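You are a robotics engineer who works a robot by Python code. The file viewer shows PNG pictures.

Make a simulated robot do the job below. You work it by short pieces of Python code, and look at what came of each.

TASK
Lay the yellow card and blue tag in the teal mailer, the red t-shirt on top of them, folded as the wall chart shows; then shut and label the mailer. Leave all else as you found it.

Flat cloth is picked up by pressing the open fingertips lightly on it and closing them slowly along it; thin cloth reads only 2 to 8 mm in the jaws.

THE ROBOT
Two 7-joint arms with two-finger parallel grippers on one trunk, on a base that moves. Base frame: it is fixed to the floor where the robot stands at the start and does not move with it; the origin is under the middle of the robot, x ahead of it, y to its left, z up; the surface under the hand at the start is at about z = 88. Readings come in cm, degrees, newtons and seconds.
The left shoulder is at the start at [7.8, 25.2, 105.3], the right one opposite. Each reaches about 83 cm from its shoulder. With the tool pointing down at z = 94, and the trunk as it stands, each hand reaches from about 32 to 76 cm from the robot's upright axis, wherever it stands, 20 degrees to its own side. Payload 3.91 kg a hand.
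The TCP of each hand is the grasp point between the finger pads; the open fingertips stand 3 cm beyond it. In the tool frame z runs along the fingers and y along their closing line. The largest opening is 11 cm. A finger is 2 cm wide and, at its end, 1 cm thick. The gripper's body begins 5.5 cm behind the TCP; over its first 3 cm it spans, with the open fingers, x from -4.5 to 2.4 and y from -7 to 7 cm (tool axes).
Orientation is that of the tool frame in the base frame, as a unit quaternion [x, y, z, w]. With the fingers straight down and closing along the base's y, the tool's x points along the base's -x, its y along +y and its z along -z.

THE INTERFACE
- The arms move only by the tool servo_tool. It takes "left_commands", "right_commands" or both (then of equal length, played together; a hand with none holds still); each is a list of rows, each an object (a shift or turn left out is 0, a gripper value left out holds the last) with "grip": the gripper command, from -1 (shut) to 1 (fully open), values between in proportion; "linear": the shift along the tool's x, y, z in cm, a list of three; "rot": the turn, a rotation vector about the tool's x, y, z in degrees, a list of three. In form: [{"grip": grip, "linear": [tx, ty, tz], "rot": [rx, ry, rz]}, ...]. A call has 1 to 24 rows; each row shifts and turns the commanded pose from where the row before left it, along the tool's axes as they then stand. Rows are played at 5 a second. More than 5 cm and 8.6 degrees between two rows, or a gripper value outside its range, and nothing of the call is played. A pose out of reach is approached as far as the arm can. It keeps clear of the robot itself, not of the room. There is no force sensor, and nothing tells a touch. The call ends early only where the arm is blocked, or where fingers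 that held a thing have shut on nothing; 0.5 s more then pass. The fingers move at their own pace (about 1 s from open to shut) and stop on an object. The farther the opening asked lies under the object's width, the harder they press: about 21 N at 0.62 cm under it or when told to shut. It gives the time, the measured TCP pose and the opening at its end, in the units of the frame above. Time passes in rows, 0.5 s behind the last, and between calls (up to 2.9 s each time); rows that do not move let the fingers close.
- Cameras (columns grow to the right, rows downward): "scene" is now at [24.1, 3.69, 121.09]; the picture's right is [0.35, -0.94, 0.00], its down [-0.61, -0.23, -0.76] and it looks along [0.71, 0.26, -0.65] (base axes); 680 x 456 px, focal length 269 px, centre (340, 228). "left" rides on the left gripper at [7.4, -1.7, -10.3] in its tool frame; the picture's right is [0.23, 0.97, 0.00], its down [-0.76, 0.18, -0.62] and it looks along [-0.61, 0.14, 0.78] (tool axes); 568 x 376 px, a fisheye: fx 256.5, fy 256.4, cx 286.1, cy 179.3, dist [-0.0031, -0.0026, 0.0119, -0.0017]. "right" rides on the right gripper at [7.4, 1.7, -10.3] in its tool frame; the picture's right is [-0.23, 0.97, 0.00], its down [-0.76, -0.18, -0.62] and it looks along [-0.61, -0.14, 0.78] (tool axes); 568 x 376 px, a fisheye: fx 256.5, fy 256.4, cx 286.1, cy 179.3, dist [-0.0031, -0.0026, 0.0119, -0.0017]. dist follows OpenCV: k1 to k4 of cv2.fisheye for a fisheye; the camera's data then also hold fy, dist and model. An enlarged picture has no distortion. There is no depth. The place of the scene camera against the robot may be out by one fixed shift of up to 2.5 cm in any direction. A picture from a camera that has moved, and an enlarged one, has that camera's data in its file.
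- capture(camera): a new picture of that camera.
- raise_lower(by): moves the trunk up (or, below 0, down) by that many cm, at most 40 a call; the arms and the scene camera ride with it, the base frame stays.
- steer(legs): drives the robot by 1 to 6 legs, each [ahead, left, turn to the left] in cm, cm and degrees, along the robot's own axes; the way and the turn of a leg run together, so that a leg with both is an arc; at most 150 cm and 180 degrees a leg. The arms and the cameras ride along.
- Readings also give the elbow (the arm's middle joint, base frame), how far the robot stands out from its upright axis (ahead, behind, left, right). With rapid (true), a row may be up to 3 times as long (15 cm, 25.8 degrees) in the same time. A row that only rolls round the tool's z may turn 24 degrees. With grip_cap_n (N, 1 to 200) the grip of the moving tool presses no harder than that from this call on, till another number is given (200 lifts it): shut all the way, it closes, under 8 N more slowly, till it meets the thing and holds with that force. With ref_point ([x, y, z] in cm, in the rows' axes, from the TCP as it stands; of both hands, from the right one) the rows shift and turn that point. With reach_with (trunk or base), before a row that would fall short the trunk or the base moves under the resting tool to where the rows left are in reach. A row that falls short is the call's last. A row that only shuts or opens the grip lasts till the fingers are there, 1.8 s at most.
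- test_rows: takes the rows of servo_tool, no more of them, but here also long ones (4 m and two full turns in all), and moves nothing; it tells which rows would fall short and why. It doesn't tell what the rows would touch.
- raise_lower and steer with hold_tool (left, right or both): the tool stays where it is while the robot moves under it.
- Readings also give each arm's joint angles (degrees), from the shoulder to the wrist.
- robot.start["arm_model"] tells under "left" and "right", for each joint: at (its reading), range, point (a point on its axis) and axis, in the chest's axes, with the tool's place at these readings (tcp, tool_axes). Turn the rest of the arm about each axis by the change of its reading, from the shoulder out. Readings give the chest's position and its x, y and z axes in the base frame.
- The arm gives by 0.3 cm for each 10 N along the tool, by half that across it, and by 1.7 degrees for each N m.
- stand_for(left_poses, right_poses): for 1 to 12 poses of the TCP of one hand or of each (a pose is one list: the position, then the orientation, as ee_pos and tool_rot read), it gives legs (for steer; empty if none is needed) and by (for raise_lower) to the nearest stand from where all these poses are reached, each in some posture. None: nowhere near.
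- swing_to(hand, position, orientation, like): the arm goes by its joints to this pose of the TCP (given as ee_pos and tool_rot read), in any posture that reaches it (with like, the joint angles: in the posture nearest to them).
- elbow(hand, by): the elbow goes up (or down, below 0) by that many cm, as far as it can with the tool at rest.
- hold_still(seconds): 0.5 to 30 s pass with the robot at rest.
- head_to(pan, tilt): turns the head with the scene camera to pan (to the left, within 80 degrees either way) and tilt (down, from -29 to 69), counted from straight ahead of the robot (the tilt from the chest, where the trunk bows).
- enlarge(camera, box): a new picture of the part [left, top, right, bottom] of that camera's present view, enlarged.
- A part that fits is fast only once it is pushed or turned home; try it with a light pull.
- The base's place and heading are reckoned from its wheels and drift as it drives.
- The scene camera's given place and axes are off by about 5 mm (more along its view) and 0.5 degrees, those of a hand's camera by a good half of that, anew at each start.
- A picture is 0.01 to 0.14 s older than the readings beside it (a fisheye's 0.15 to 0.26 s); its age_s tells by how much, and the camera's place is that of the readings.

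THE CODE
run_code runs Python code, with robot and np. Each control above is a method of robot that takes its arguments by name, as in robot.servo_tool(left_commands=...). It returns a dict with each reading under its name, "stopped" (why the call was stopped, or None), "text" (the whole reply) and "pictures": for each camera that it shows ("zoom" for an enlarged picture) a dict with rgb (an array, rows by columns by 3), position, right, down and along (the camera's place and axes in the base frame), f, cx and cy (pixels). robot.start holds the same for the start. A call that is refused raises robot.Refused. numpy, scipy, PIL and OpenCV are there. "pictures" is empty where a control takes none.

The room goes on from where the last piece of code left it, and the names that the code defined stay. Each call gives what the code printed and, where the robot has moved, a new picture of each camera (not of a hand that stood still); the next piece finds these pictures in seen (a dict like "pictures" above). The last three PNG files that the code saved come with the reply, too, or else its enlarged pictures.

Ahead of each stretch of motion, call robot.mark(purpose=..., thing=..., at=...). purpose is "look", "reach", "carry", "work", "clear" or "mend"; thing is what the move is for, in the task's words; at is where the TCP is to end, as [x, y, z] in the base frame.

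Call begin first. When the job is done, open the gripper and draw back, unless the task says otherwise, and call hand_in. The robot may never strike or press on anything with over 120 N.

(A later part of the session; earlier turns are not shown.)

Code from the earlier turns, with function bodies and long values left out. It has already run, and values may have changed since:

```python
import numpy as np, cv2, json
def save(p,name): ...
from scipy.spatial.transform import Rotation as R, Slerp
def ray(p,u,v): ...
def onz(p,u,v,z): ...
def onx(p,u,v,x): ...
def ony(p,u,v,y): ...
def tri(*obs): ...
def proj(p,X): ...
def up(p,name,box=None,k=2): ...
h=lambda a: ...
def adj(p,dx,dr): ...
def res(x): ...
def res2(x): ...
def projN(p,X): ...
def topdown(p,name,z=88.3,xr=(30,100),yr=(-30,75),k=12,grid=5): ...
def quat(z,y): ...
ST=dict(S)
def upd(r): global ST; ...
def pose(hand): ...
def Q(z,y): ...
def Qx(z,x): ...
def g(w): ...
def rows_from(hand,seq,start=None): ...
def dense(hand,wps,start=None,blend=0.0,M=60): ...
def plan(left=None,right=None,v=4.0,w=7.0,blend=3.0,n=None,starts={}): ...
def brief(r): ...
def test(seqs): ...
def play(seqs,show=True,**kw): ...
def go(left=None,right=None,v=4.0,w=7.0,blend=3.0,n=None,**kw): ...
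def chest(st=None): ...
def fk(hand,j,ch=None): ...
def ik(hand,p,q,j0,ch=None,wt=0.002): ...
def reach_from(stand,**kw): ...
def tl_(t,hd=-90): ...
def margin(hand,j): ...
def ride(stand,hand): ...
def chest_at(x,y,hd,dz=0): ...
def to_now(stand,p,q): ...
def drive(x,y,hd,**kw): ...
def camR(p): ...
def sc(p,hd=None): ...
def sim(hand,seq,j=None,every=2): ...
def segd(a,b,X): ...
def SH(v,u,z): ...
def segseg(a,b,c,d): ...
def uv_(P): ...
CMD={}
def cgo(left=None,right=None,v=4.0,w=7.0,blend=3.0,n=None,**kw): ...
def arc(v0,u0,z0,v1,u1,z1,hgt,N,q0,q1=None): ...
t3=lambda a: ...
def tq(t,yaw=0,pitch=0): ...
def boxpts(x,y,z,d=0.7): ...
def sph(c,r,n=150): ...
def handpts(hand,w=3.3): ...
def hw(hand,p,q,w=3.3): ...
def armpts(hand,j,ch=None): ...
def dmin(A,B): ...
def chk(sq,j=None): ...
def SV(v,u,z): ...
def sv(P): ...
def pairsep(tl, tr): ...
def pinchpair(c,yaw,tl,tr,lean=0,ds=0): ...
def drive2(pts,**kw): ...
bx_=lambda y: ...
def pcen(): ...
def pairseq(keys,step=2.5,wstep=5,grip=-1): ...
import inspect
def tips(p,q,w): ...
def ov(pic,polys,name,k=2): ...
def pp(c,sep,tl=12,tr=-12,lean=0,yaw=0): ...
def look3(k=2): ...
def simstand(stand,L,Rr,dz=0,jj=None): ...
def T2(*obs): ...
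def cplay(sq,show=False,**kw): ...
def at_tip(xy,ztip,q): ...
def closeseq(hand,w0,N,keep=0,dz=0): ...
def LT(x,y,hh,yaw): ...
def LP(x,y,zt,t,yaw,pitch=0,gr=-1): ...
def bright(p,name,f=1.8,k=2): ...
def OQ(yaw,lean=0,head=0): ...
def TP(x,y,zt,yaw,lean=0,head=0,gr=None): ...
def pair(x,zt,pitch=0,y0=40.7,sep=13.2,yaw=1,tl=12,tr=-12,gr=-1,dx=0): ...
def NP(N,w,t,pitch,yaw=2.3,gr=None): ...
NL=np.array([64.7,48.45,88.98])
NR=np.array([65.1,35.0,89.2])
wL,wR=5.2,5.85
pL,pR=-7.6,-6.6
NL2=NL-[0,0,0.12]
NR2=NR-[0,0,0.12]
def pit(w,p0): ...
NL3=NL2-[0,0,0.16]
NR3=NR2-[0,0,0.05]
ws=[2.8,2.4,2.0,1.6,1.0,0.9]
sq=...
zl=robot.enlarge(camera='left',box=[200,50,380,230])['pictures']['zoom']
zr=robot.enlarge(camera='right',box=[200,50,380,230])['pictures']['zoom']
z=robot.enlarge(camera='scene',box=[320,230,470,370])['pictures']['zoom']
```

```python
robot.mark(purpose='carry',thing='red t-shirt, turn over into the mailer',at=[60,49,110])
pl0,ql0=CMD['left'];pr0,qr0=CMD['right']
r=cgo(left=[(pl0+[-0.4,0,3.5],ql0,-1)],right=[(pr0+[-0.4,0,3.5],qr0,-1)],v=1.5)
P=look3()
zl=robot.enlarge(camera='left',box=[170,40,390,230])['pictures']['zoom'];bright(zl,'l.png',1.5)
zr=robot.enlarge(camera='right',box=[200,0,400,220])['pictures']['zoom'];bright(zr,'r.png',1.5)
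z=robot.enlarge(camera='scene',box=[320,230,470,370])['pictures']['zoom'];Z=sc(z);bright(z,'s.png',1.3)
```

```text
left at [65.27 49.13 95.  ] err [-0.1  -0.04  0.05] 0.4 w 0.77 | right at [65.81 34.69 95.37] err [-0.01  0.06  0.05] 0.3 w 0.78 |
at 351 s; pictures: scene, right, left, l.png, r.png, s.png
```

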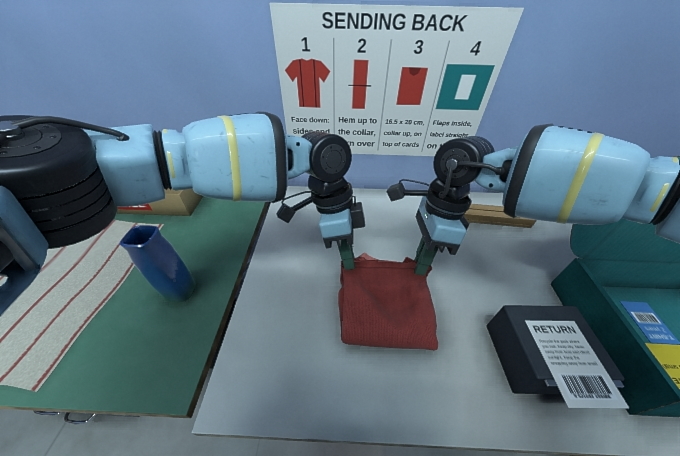

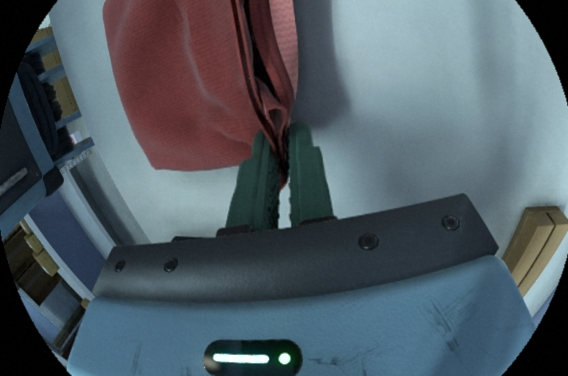

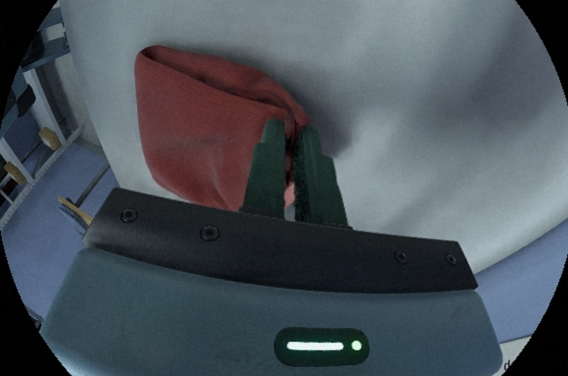

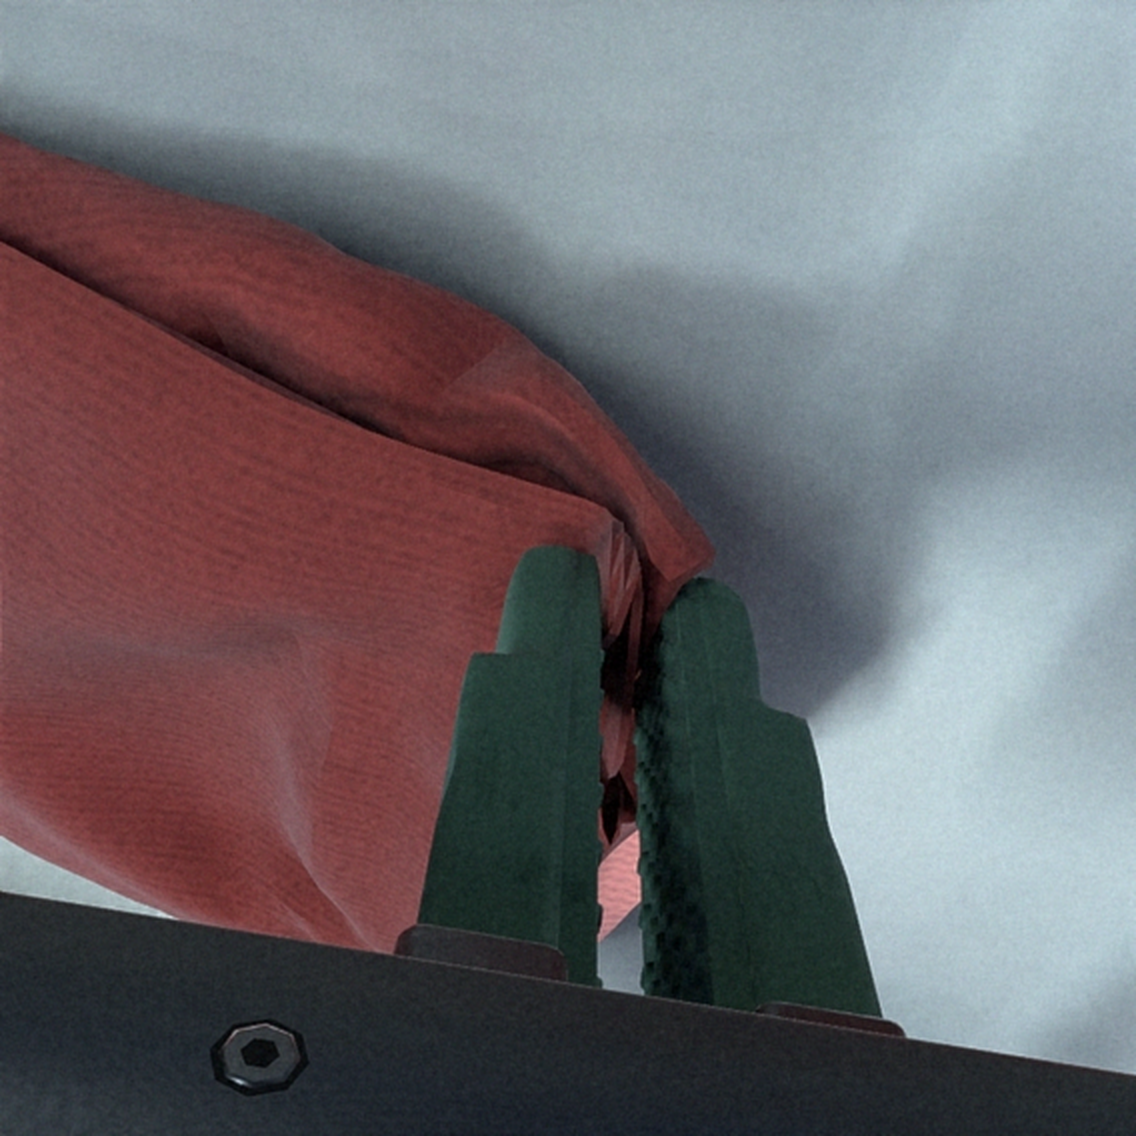

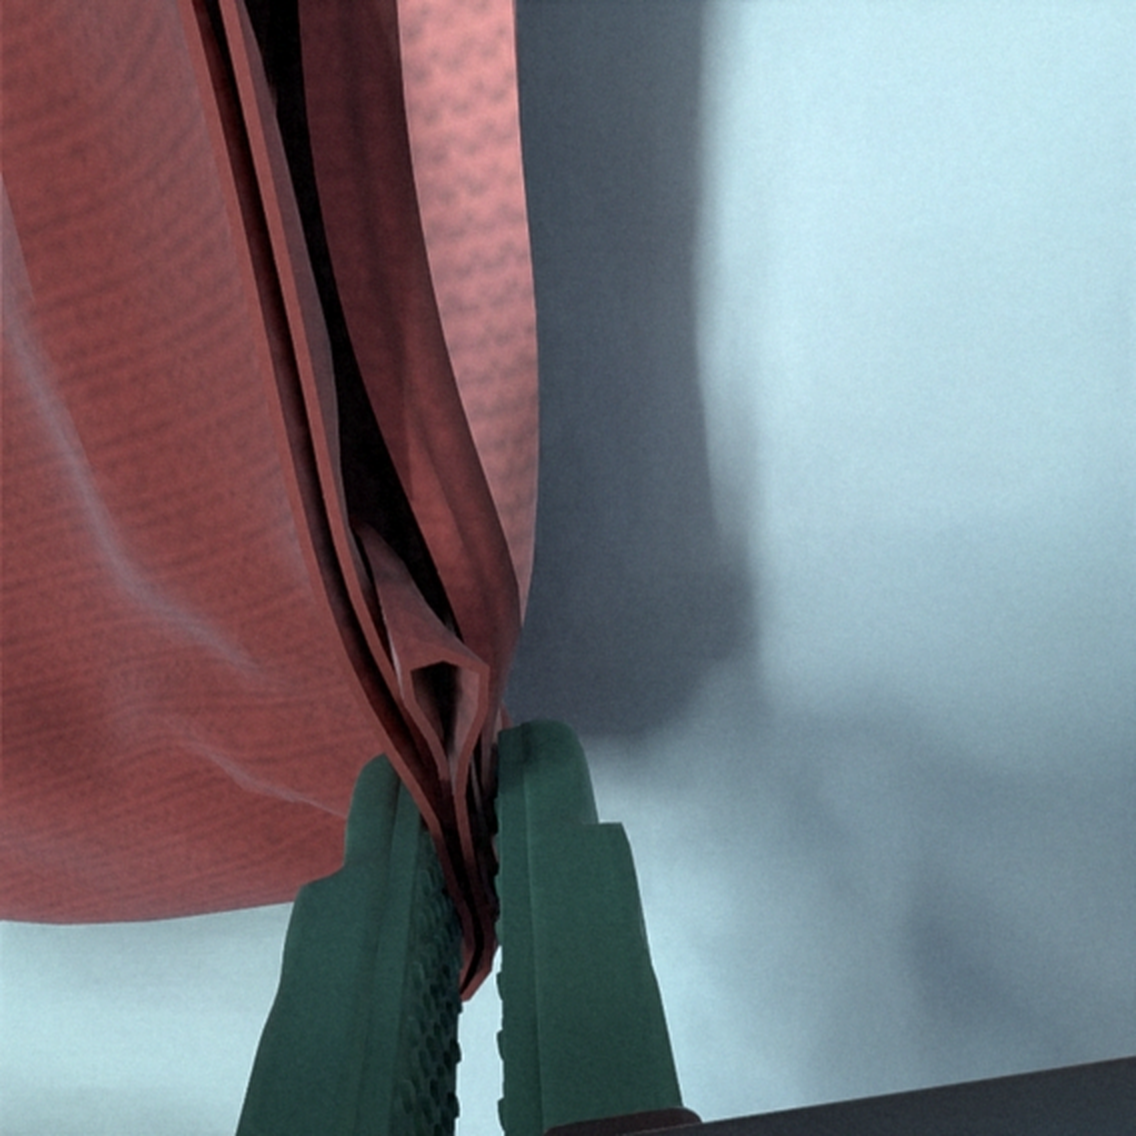

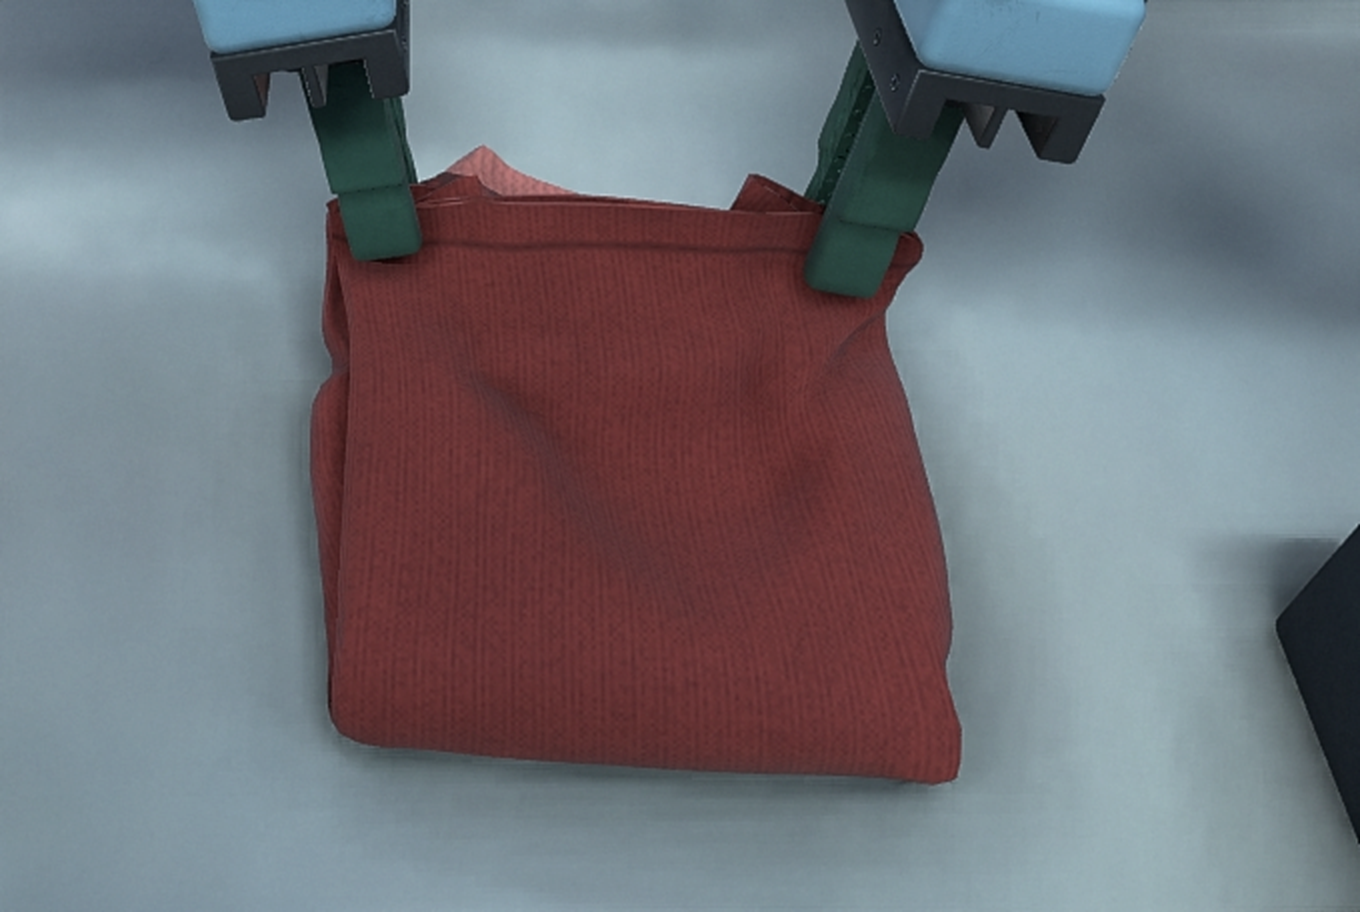

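```python
tl0=CMD['left'][0]+CMD['left'][1].apply([0,0,3]);tr0=CMD['right'][0]+CMD['right'][1].apply([0,0,3]);print(tl0,tr0)
d=tl0-tr0;SEPB=np.linalg.norm(d[:2]);YB=np.degrees(np.arctan2(-d[0],d[1]));print(SEPB,YB)
kw=dict(sep=SEPB,tl=12,tr=-10,yaw=2.0,y0=41.7)
ks=[pair(62,97.5,-8,**kw),pair(57.5,102.3,0,**kw),pair(54.8,106,6,**kw),pair(54,116,15,**kw)]
sq=plan([k[0] for k in ks],[k[1] for k in ks],v=1.8,w=5,blend=2,starts=dict(CMD));test(sq);chk(sq)
simstand(ST['robot x, y, heading'],[k[0] for k in ks],[k[1] for k in ks])
```

```text
[64.74 48.47 92.1 ] [65.14 35.02 92.43]
13.4559466407979 1.703461610051159
TEST 17 rows: every row is in reach
clear [3.8, 3.9, 4.0, 4.0, 4.1, 4.1, 4.1, 4.1, 4.1, 4.1, 4.1, 4.1, 4.1, 4.1, 4.1, 4.1, 4.1]
{'left': array([144.,  25., -95., 114., 107., -74.,  -0.]), 'right': array([141.,  43., -91., 122., -73.,  82., -12.])}
l [62.0, 49.0, 100.0] 0.0 elb [50.0, 80.0, 124.0] lid 32.5 vase 12.2 r [63.0, 34.0, 101.0] 0.0 elb [48.0, 6.0, 123.0] lid 5.4 vase 35.6 aa 4.1
l [57.0, 49.0, 105.0] 0.0 elb [48.0, 82.0, 128.0] lid 32.7 vase 16.7 r [58.0, 34.0, 105.0] 0.0 elb [45.0, 3.0, 126.0] lid 10.6 vase 36.7 aa 4.1
l [54.0, 49.0, 109.0] 0.0 elb [47.0, 83.0, 131.0] lid 33.2 vase 20.2 r [55.0, 34.0, 109.0] 0.0 elb [44.0, 2.0, 128.0] lid 14.8 vase 38.3 aa 4.1
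l [53.0, 49.0, 119.0] 0.0 elb [44.0, 83.0, 137.0] lid 35.2 vase 26.5 r [53.0, 34.0, 119.0] 0.0 elb [41.0, 1.0, 133.0] lid 19.8 vase 43.1 aa 4.1
{'left': array([143.,  25., -94., 114., 107., -75.,  -0.]), 'right': array([140.,  43., -91., 122., -73.,  82., -12.])}
at 351 s; pictures: scene
```

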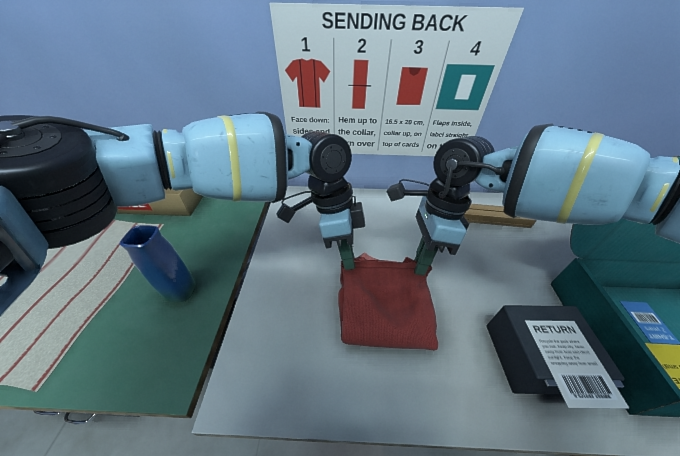

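```python
r=cplay(sq)
P=look3()
bright(P['left'],'l.png',1.4);bright(P['right'],'r.png',1.4)
```

```text
left at [ 52.89  49.03 118.7 ] err [-0.09  0.01  0.07] 0.4 w 0.71 | right at [ 53.4   34.41 119.1 ] err [-0.09 -0.02  0.05] 0.4 w 0.78 |
at 356 s; pictures: scene, right, left, s.png, l.png, r.png
```

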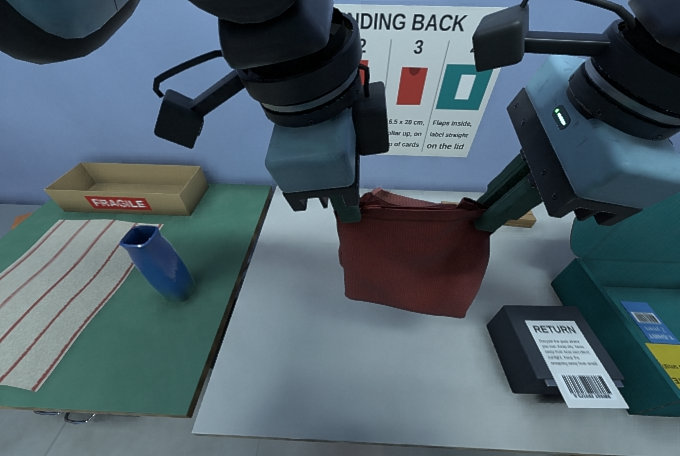

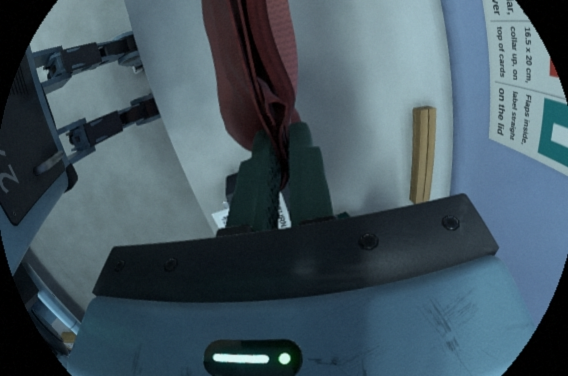

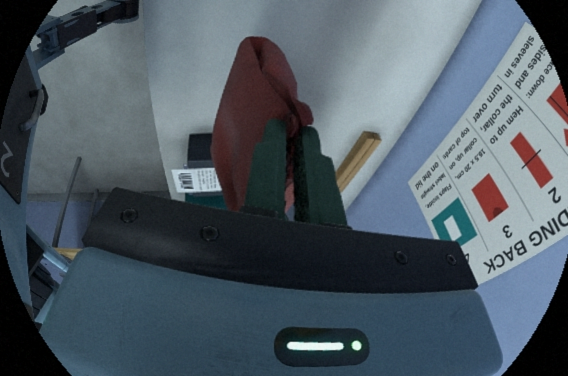

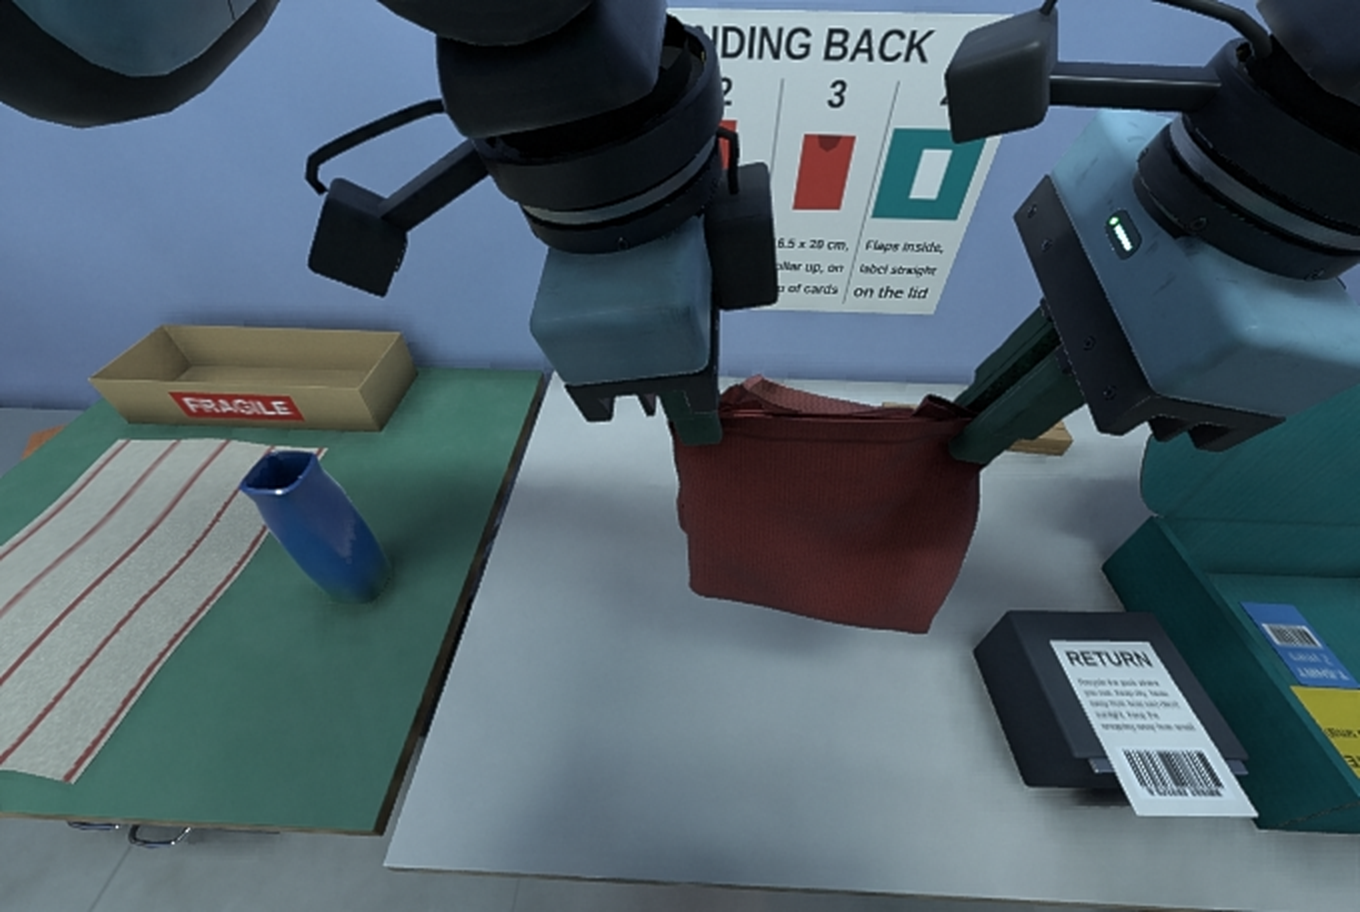

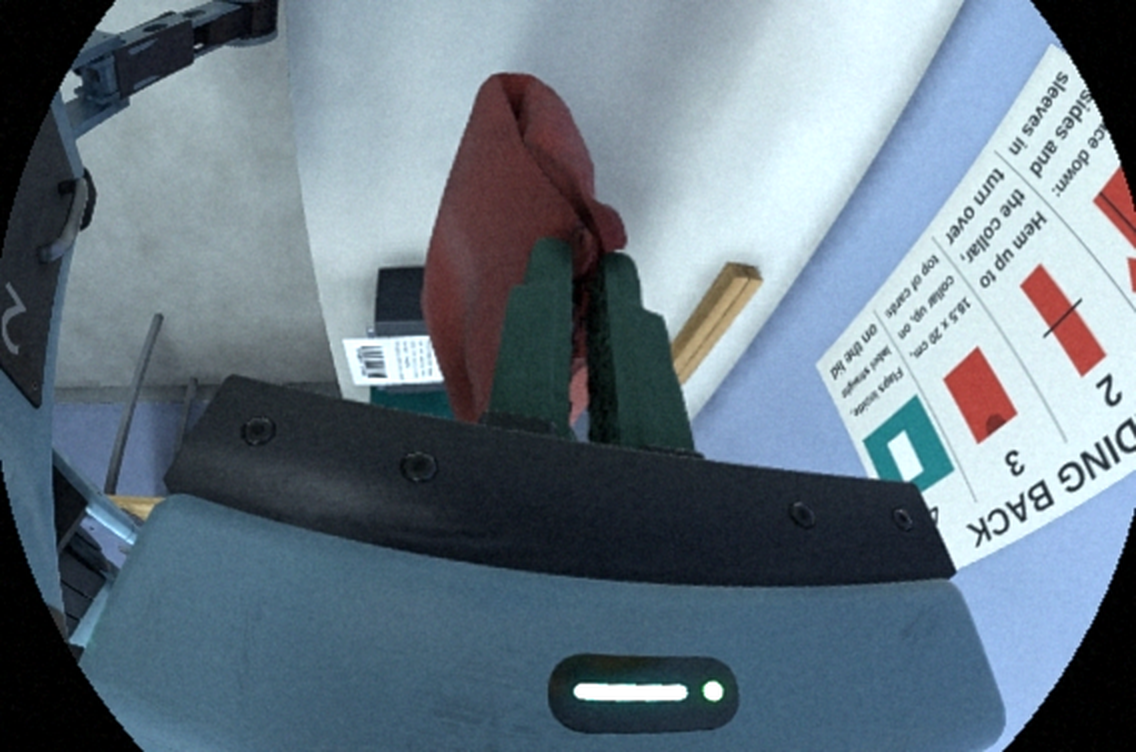

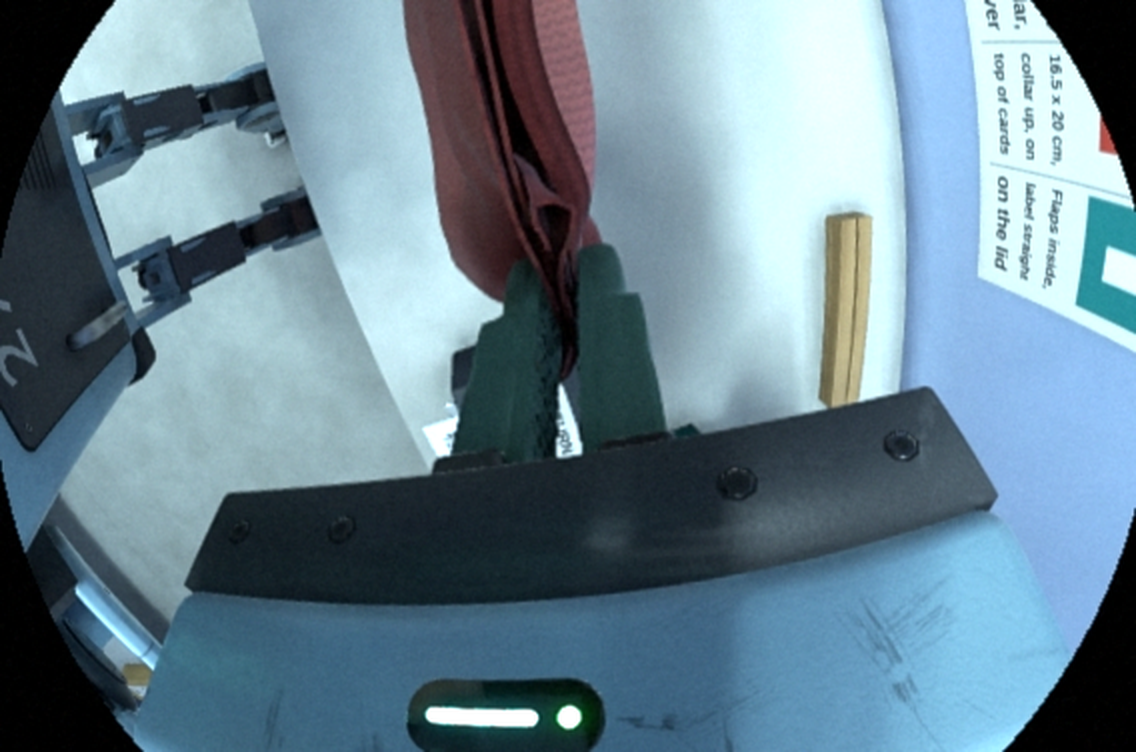

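```python
print(T2((sc(P['scene']),(693,590)),(P['left'],(510,76))))
robot.mark(purpose='carry',thing='red t-shirt, turn over into the mailer',at=[52,-4.5,118.7])
r=drive2([(11.5,-7.5,2.4)])
P=look3()
```

```text
(array([ 53.5 ,  48.62, 100.06]), [0.17, 0.17])
t 361.3 stopped None
  left [50.67, -4.25, 118.73] [0.686, 0.707, 0.022, 0.167] w 0.71 elb [40.6, 29.9, 137.18] j [144.3, 24.7, -95.2, 114.7, 107.1, -73.6, -0.3]
  right [51.48, -18.85, 119.12] [0.669, 0.726, 0.157, 0.026] w 0.78 elb [39.6, -52.41, 133.6] j [142.3, 43.3, -92.9, 122.3, -72.6, 80.5, -12.5]
  base [10.98, -7.49, 2.1] chest [13.83, -7.43, 120.36]
at 362 s; pictures: scene, right, left, s.png, l.png, r.png
```

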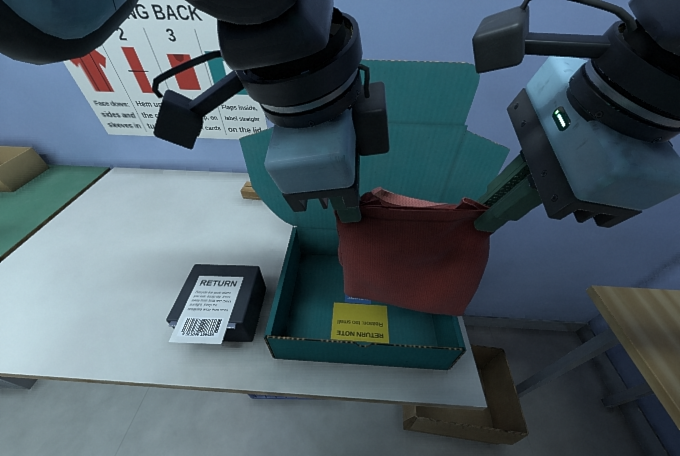

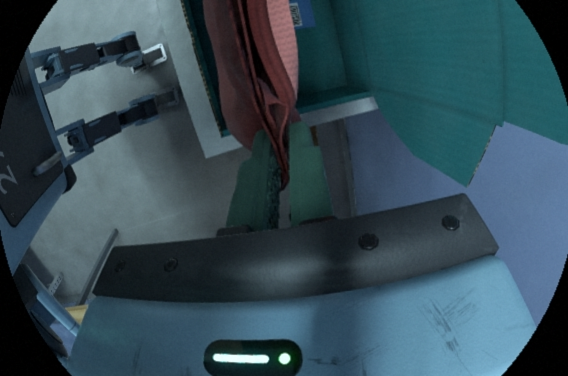

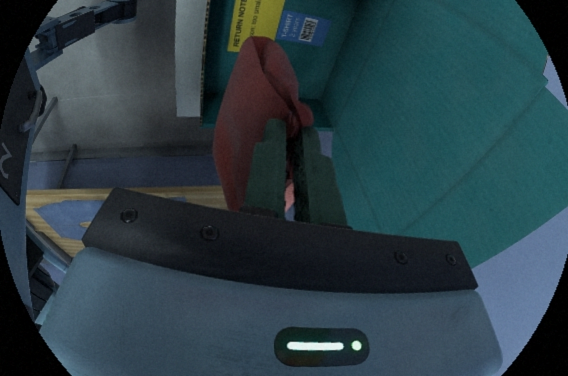

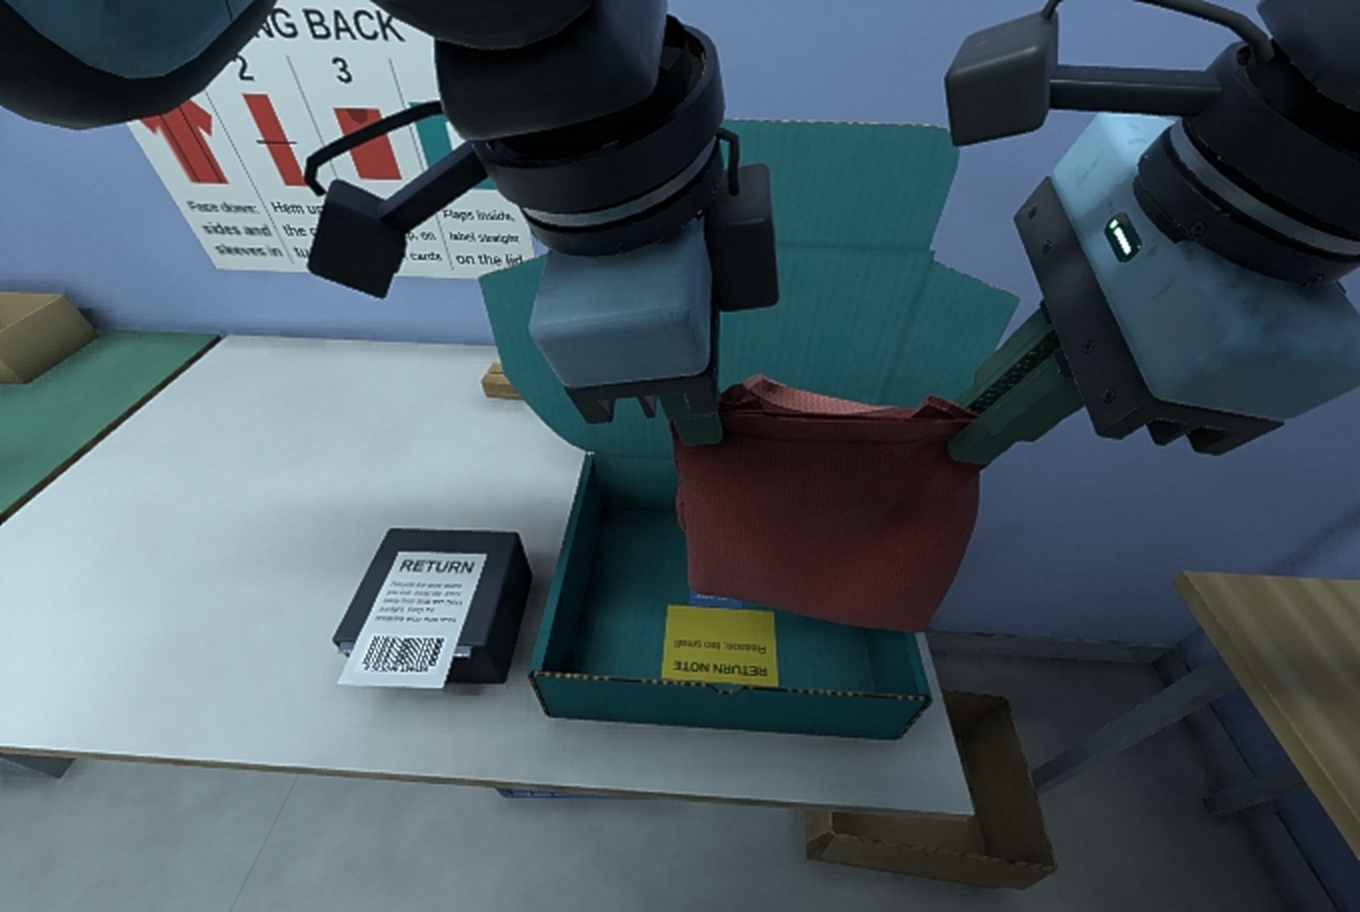

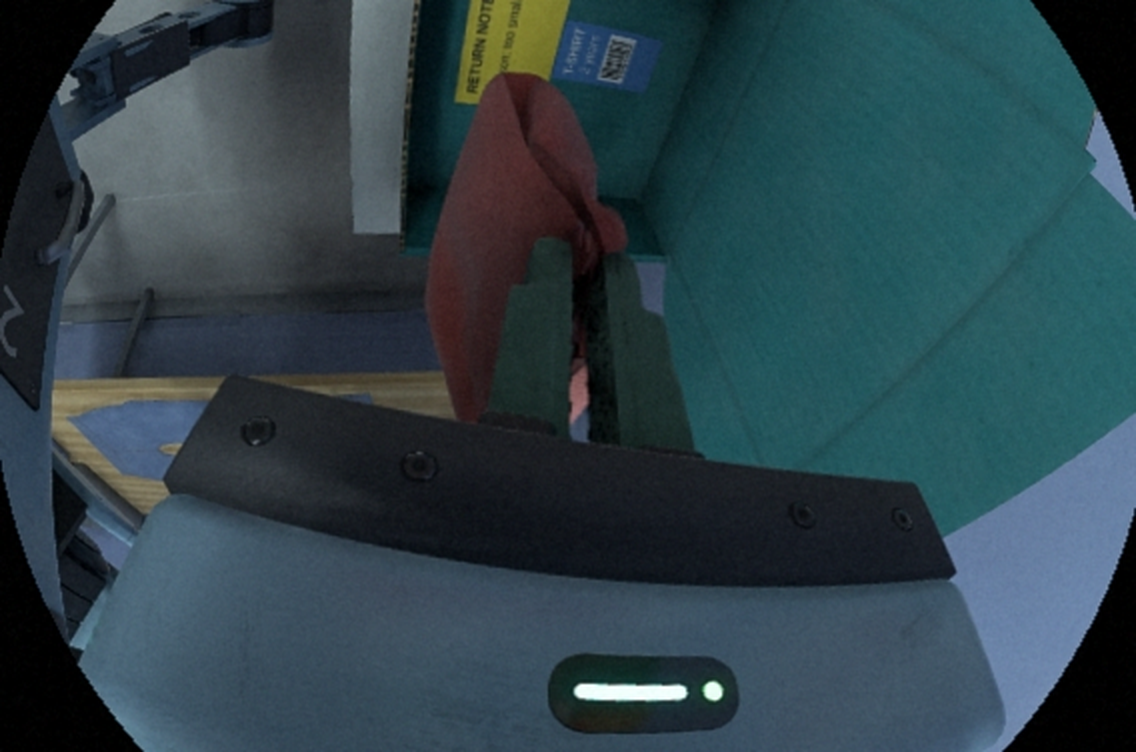

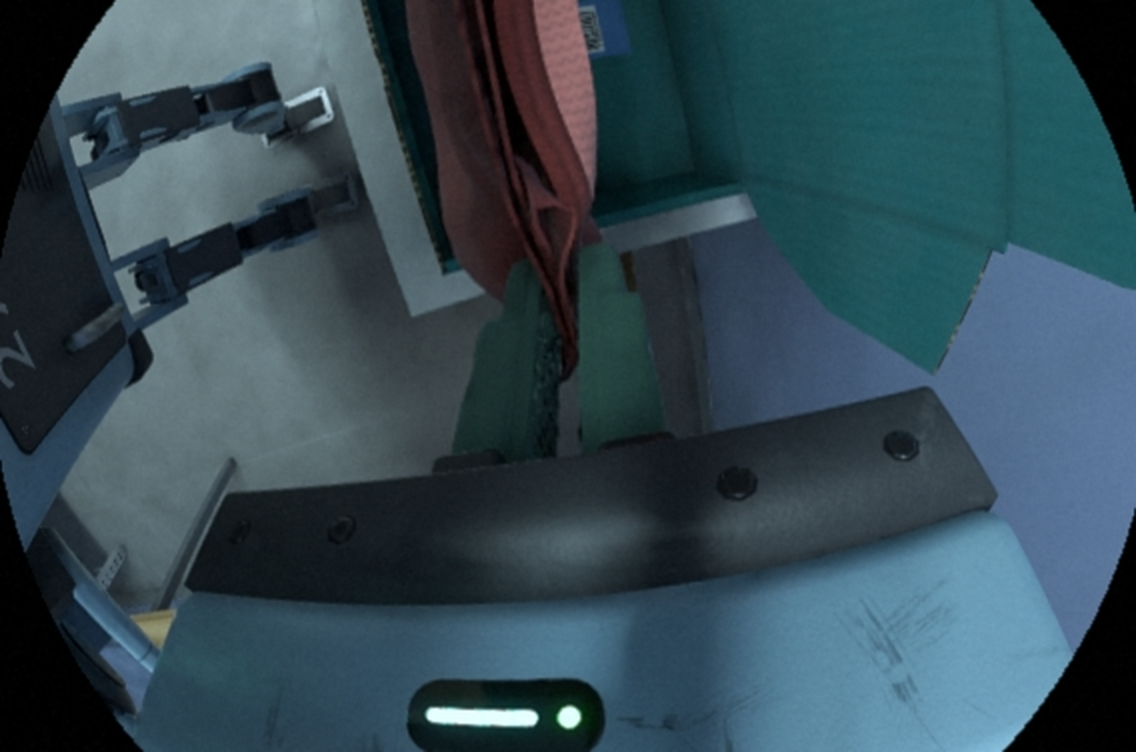

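```python
s=sc(P['scene'])
z=robot.enlarge(camera='scene',box=[250,210,490,385])['pictures']['zoom'];Z=sc(z);bright(z,'s.png',1.6)
for nm,px,zz in(('FL top',(529,672),96.5),('FR top',(932,698),96.5),('BL top',(586,452),96.5),('FL bot',(549,716),88.2),('FR bot',(897,739),88.2),('BL floor',(602,509),88.5),('yellow',(667,605),88.6),('yellow',(775,611),88.6),('yellow',(662,684),88.6),('bench FR',(974,815),88.2)):print(nm,onz(s,*h(px),zz).round(2))
print('FR top',T2((s,(932,698)),(P['right'],(442,274))),T2((s,(932,698)),(P['left'],(401,254))))
print('BR top',T2((P['left'],(664,261)),(P['right'],(748,193))))
print('wing R tip',T2((s,(1019,298)),(P['right'],(934,373))))
print('lid R crease',T2((s,(932,251)),(P['right'],(1008,245))),T2((s,(932,251)),(P['left'],(1089,150))))
print('floor BR',onz(P['right'],*h((692,172)),88.7).round(2),onz(P['left'],*h((643,200)),88.3).round(2))
```

```text
FL top [45.21  6.56 96.5 ]
FR top [ 46.79 -22.02  96.5 ]
BL top [67.95  7.91 96.5 ]
FL bot [45.15  6.42 88.2 ]
FR bot [ 46.76 -22.    88.2 ]
BL floor [67.21  6.82 88.5 ]
yellow [56.24 -1.95 88.6 ]
yellow [ 56.85 -12.22  88.6 ]
yellow [48.72 -2.52 88.6 ]
bench FR [ 42.05 -26.8   88.2 ]
FR top (array([ 46.88, -22.19,  96.28]), [0.07, 0.07]) (array([ 47.01, -22.23,  95.49]), [0.26, 0.26])
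BR top (array([ 70.5 , -21.48,  94.87]), [0.46, 0.46])
wing R tip (array([ 71.72, -28.21, 114.31]), [0.15, 0.15])
lid R crease (array([ 72.73, -20.48, 117.22]), [0.16, 0.16]) (array([  8.45,   1.61, 142.57]), [1.12, 1.12])
floor BR [ 69.13 -20.06  88.7 ] [ 69.19 -19.34  88.3 ]
at 362 s; pictures: s.png
```

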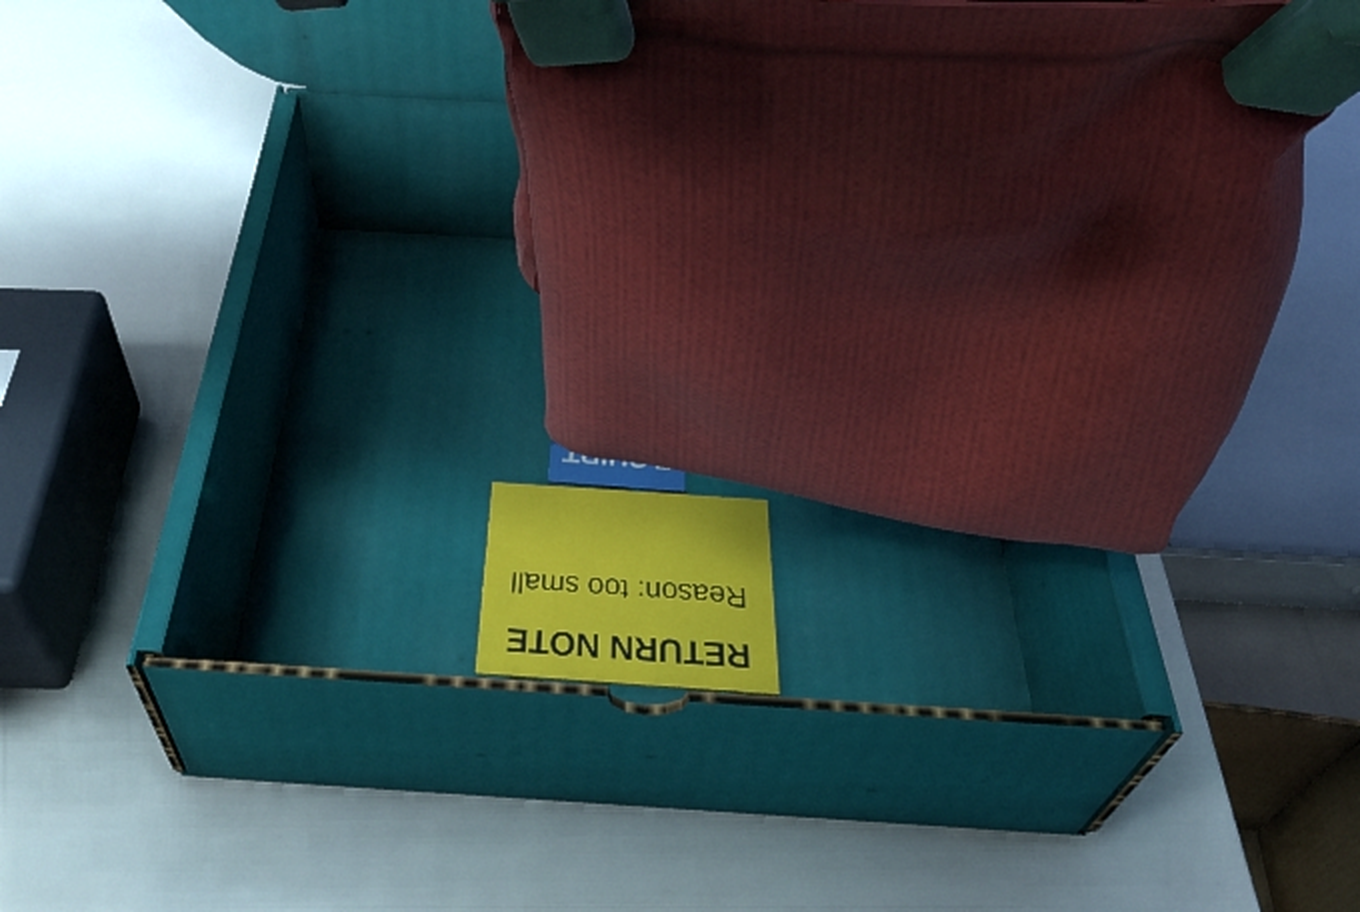

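```python
BY=3.2;BF=np.array([46.0,-7.75,0]);RB=R.from_euler('z',BY,degrees=True)
def BX(a,b,z): return BF+RB.apply([a,b,z])
def bpair(a,zt,pitch,b=0,tl=11,tr=-11,gr=-1):
    c=BX(a,b,0);return pair(c[0],zt,pitch,y0=c[1],sep=SEPB,yaw=BY,tl=tl,tr=tr,gr=gr)
ks=[bpair(12,115.3,23,b=-0.5),bpair(19,111,31),bpair(20.3,106.5,32),bpair(20.1,104.2,32),bpair(17.3,103.0,30),bpair(13.4,100.6,26),bpair(10,97.3,21),bpair(7.9,94.2,17)]
sq=plan([k[0] for k in ks],[k[1] for k in ks],v=1.8,w=5,blend=1.2);test(sq);chk(sq)
# box model
def boxpts():
    o=[]
    for a in np.arange(0,22.7,0.7):
        for b in(-14.3,-13.2,13.2,14.3):o.append(BX(a,b,96.5))
    for b in np.arange(-14.3,14.4,0.7):
        for a in(0,0.4):o.append(BX(a,b,96.5))
    return np.array(o)
BOXP=boxpts();LID3=np.array([BX(22.4+(z-96.5)*0.07,b,z) for z in np.arange(96.5,126.6,1) for b in np.arange(-21,21.1,1) if abs(b)<13.7 or z<116])
for k in ks+[bpair(7.1,92,15)]:
    H=np.vstack([hw('left',*k[0][:2],1.0),hw('right',*k[1][:2],1.0)]);print(round(dmin(H,BOXP),1),round(dmin(H,LID3),1),end=' | ')
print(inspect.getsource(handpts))
```

```text
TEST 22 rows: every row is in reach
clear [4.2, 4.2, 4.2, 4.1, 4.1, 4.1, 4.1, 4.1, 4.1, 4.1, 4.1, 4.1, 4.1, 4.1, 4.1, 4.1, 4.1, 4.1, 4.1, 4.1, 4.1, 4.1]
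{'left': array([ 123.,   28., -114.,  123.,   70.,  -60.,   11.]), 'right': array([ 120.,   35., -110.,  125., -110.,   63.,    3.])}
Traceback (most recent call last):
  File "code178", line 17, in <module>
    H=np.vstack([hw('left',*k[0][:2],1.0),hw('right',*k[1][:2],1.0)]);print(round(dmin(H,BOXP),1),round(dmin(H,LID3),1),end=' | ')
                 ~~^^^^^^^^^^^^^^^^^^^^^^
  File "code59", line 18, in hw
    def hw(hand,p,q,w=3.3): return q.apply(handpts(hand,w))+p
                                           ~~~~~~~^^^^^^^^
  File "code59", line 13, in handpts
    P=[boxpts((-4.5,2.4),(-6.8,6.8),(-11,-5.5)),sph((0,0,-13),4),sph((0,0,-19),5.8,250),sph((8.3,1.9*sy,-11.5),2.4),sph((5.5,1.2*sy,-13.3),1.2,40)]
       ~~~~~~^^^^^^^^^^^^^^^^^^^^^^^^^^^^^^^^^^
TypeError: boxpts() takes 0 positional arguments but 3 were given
at 362 s; pictures: scene
```

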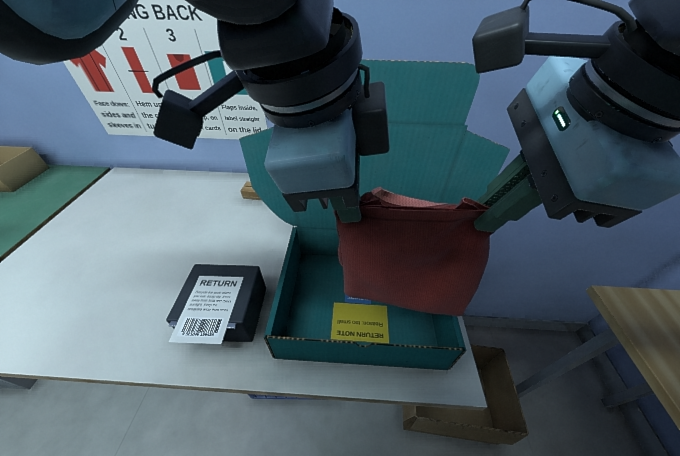

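```python
def boxpts(xr,yr,zr,d=0.7):
    ax=[np.linspace(a,b,max(2,int(np.ceil((b-a)/d))+1)) for a,b in(xr,yr,zr)]
    G=np.stack(np.meshgrid(*ax,indexing='ij'),-1)
    m=np.zeros(G.shape[:3],bool);m[[0,-1]]=1;m[:,[0,-1]]=1;m[:,:,[0,-1]]=1
    return G[m]
for k in ks+[bpair(7.1,92,15)]:
    H=np.vstack([hw('left',*k[0][:2],1.0),hw('right',*k[1][:2],1.0)]);print(round(dmin(H,BOXP),1),round(dmin(H,LID3),1),end=' | ')
```

```text
18.8 9.0 | 14.5 3.1 | 10.4 1.5 | 8.5 1.5 | 7.7 4.1 | 6.3 7.2 | 5.3 9.4 | 3.2 10.7 | 1.5 11.0 |
at 362 s; pictures: none, as the robot has not moved
```

```python
ks=[bpair(12,115.3,24,b=-0.5),bpair(19,111,34),bpair(20.2,106.5,36),bpair(20.0,104.2,36),bpair(17.3,103.0,33),bpair(13.4,100.6,28),bpair(10.2,97.3,22),bpair(8.1,94.2,17)]
sq=plan([k[0] for k in ks],[k[1] for k in ks],v=1.8,w=5,blend=1.2);test(sq)
robot.mark(purpose='carry',thing='red t-shirt, lay it collar up on the cards',at=list(ks[-1][0][0].round(1)))
CMD.clear();r=cplay(sq)
P=look3()
bright(P['left'],'l.png',1.5);bright(P['right'],'r.png',1.5)
z=robot.enlarge(camera='scene',box=[250,210,490,385])['pictures']['zoom'];Z=sc(z);bright(z,'s.png',1.6)
```

```text
TEST 22 rows: every row is in reach
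 left at [52.79 -0.17 96.8 ] err [-0.03 -0.11 -0.02] 0.3 w 0.66 | right at [ 53.66 -14.69  97.21] err [ 0.02 -0.06 -0.01] 0.3 w 0.78 |
at 366 s; pictures: scene, right, left, l.png, r.png, s.png
```

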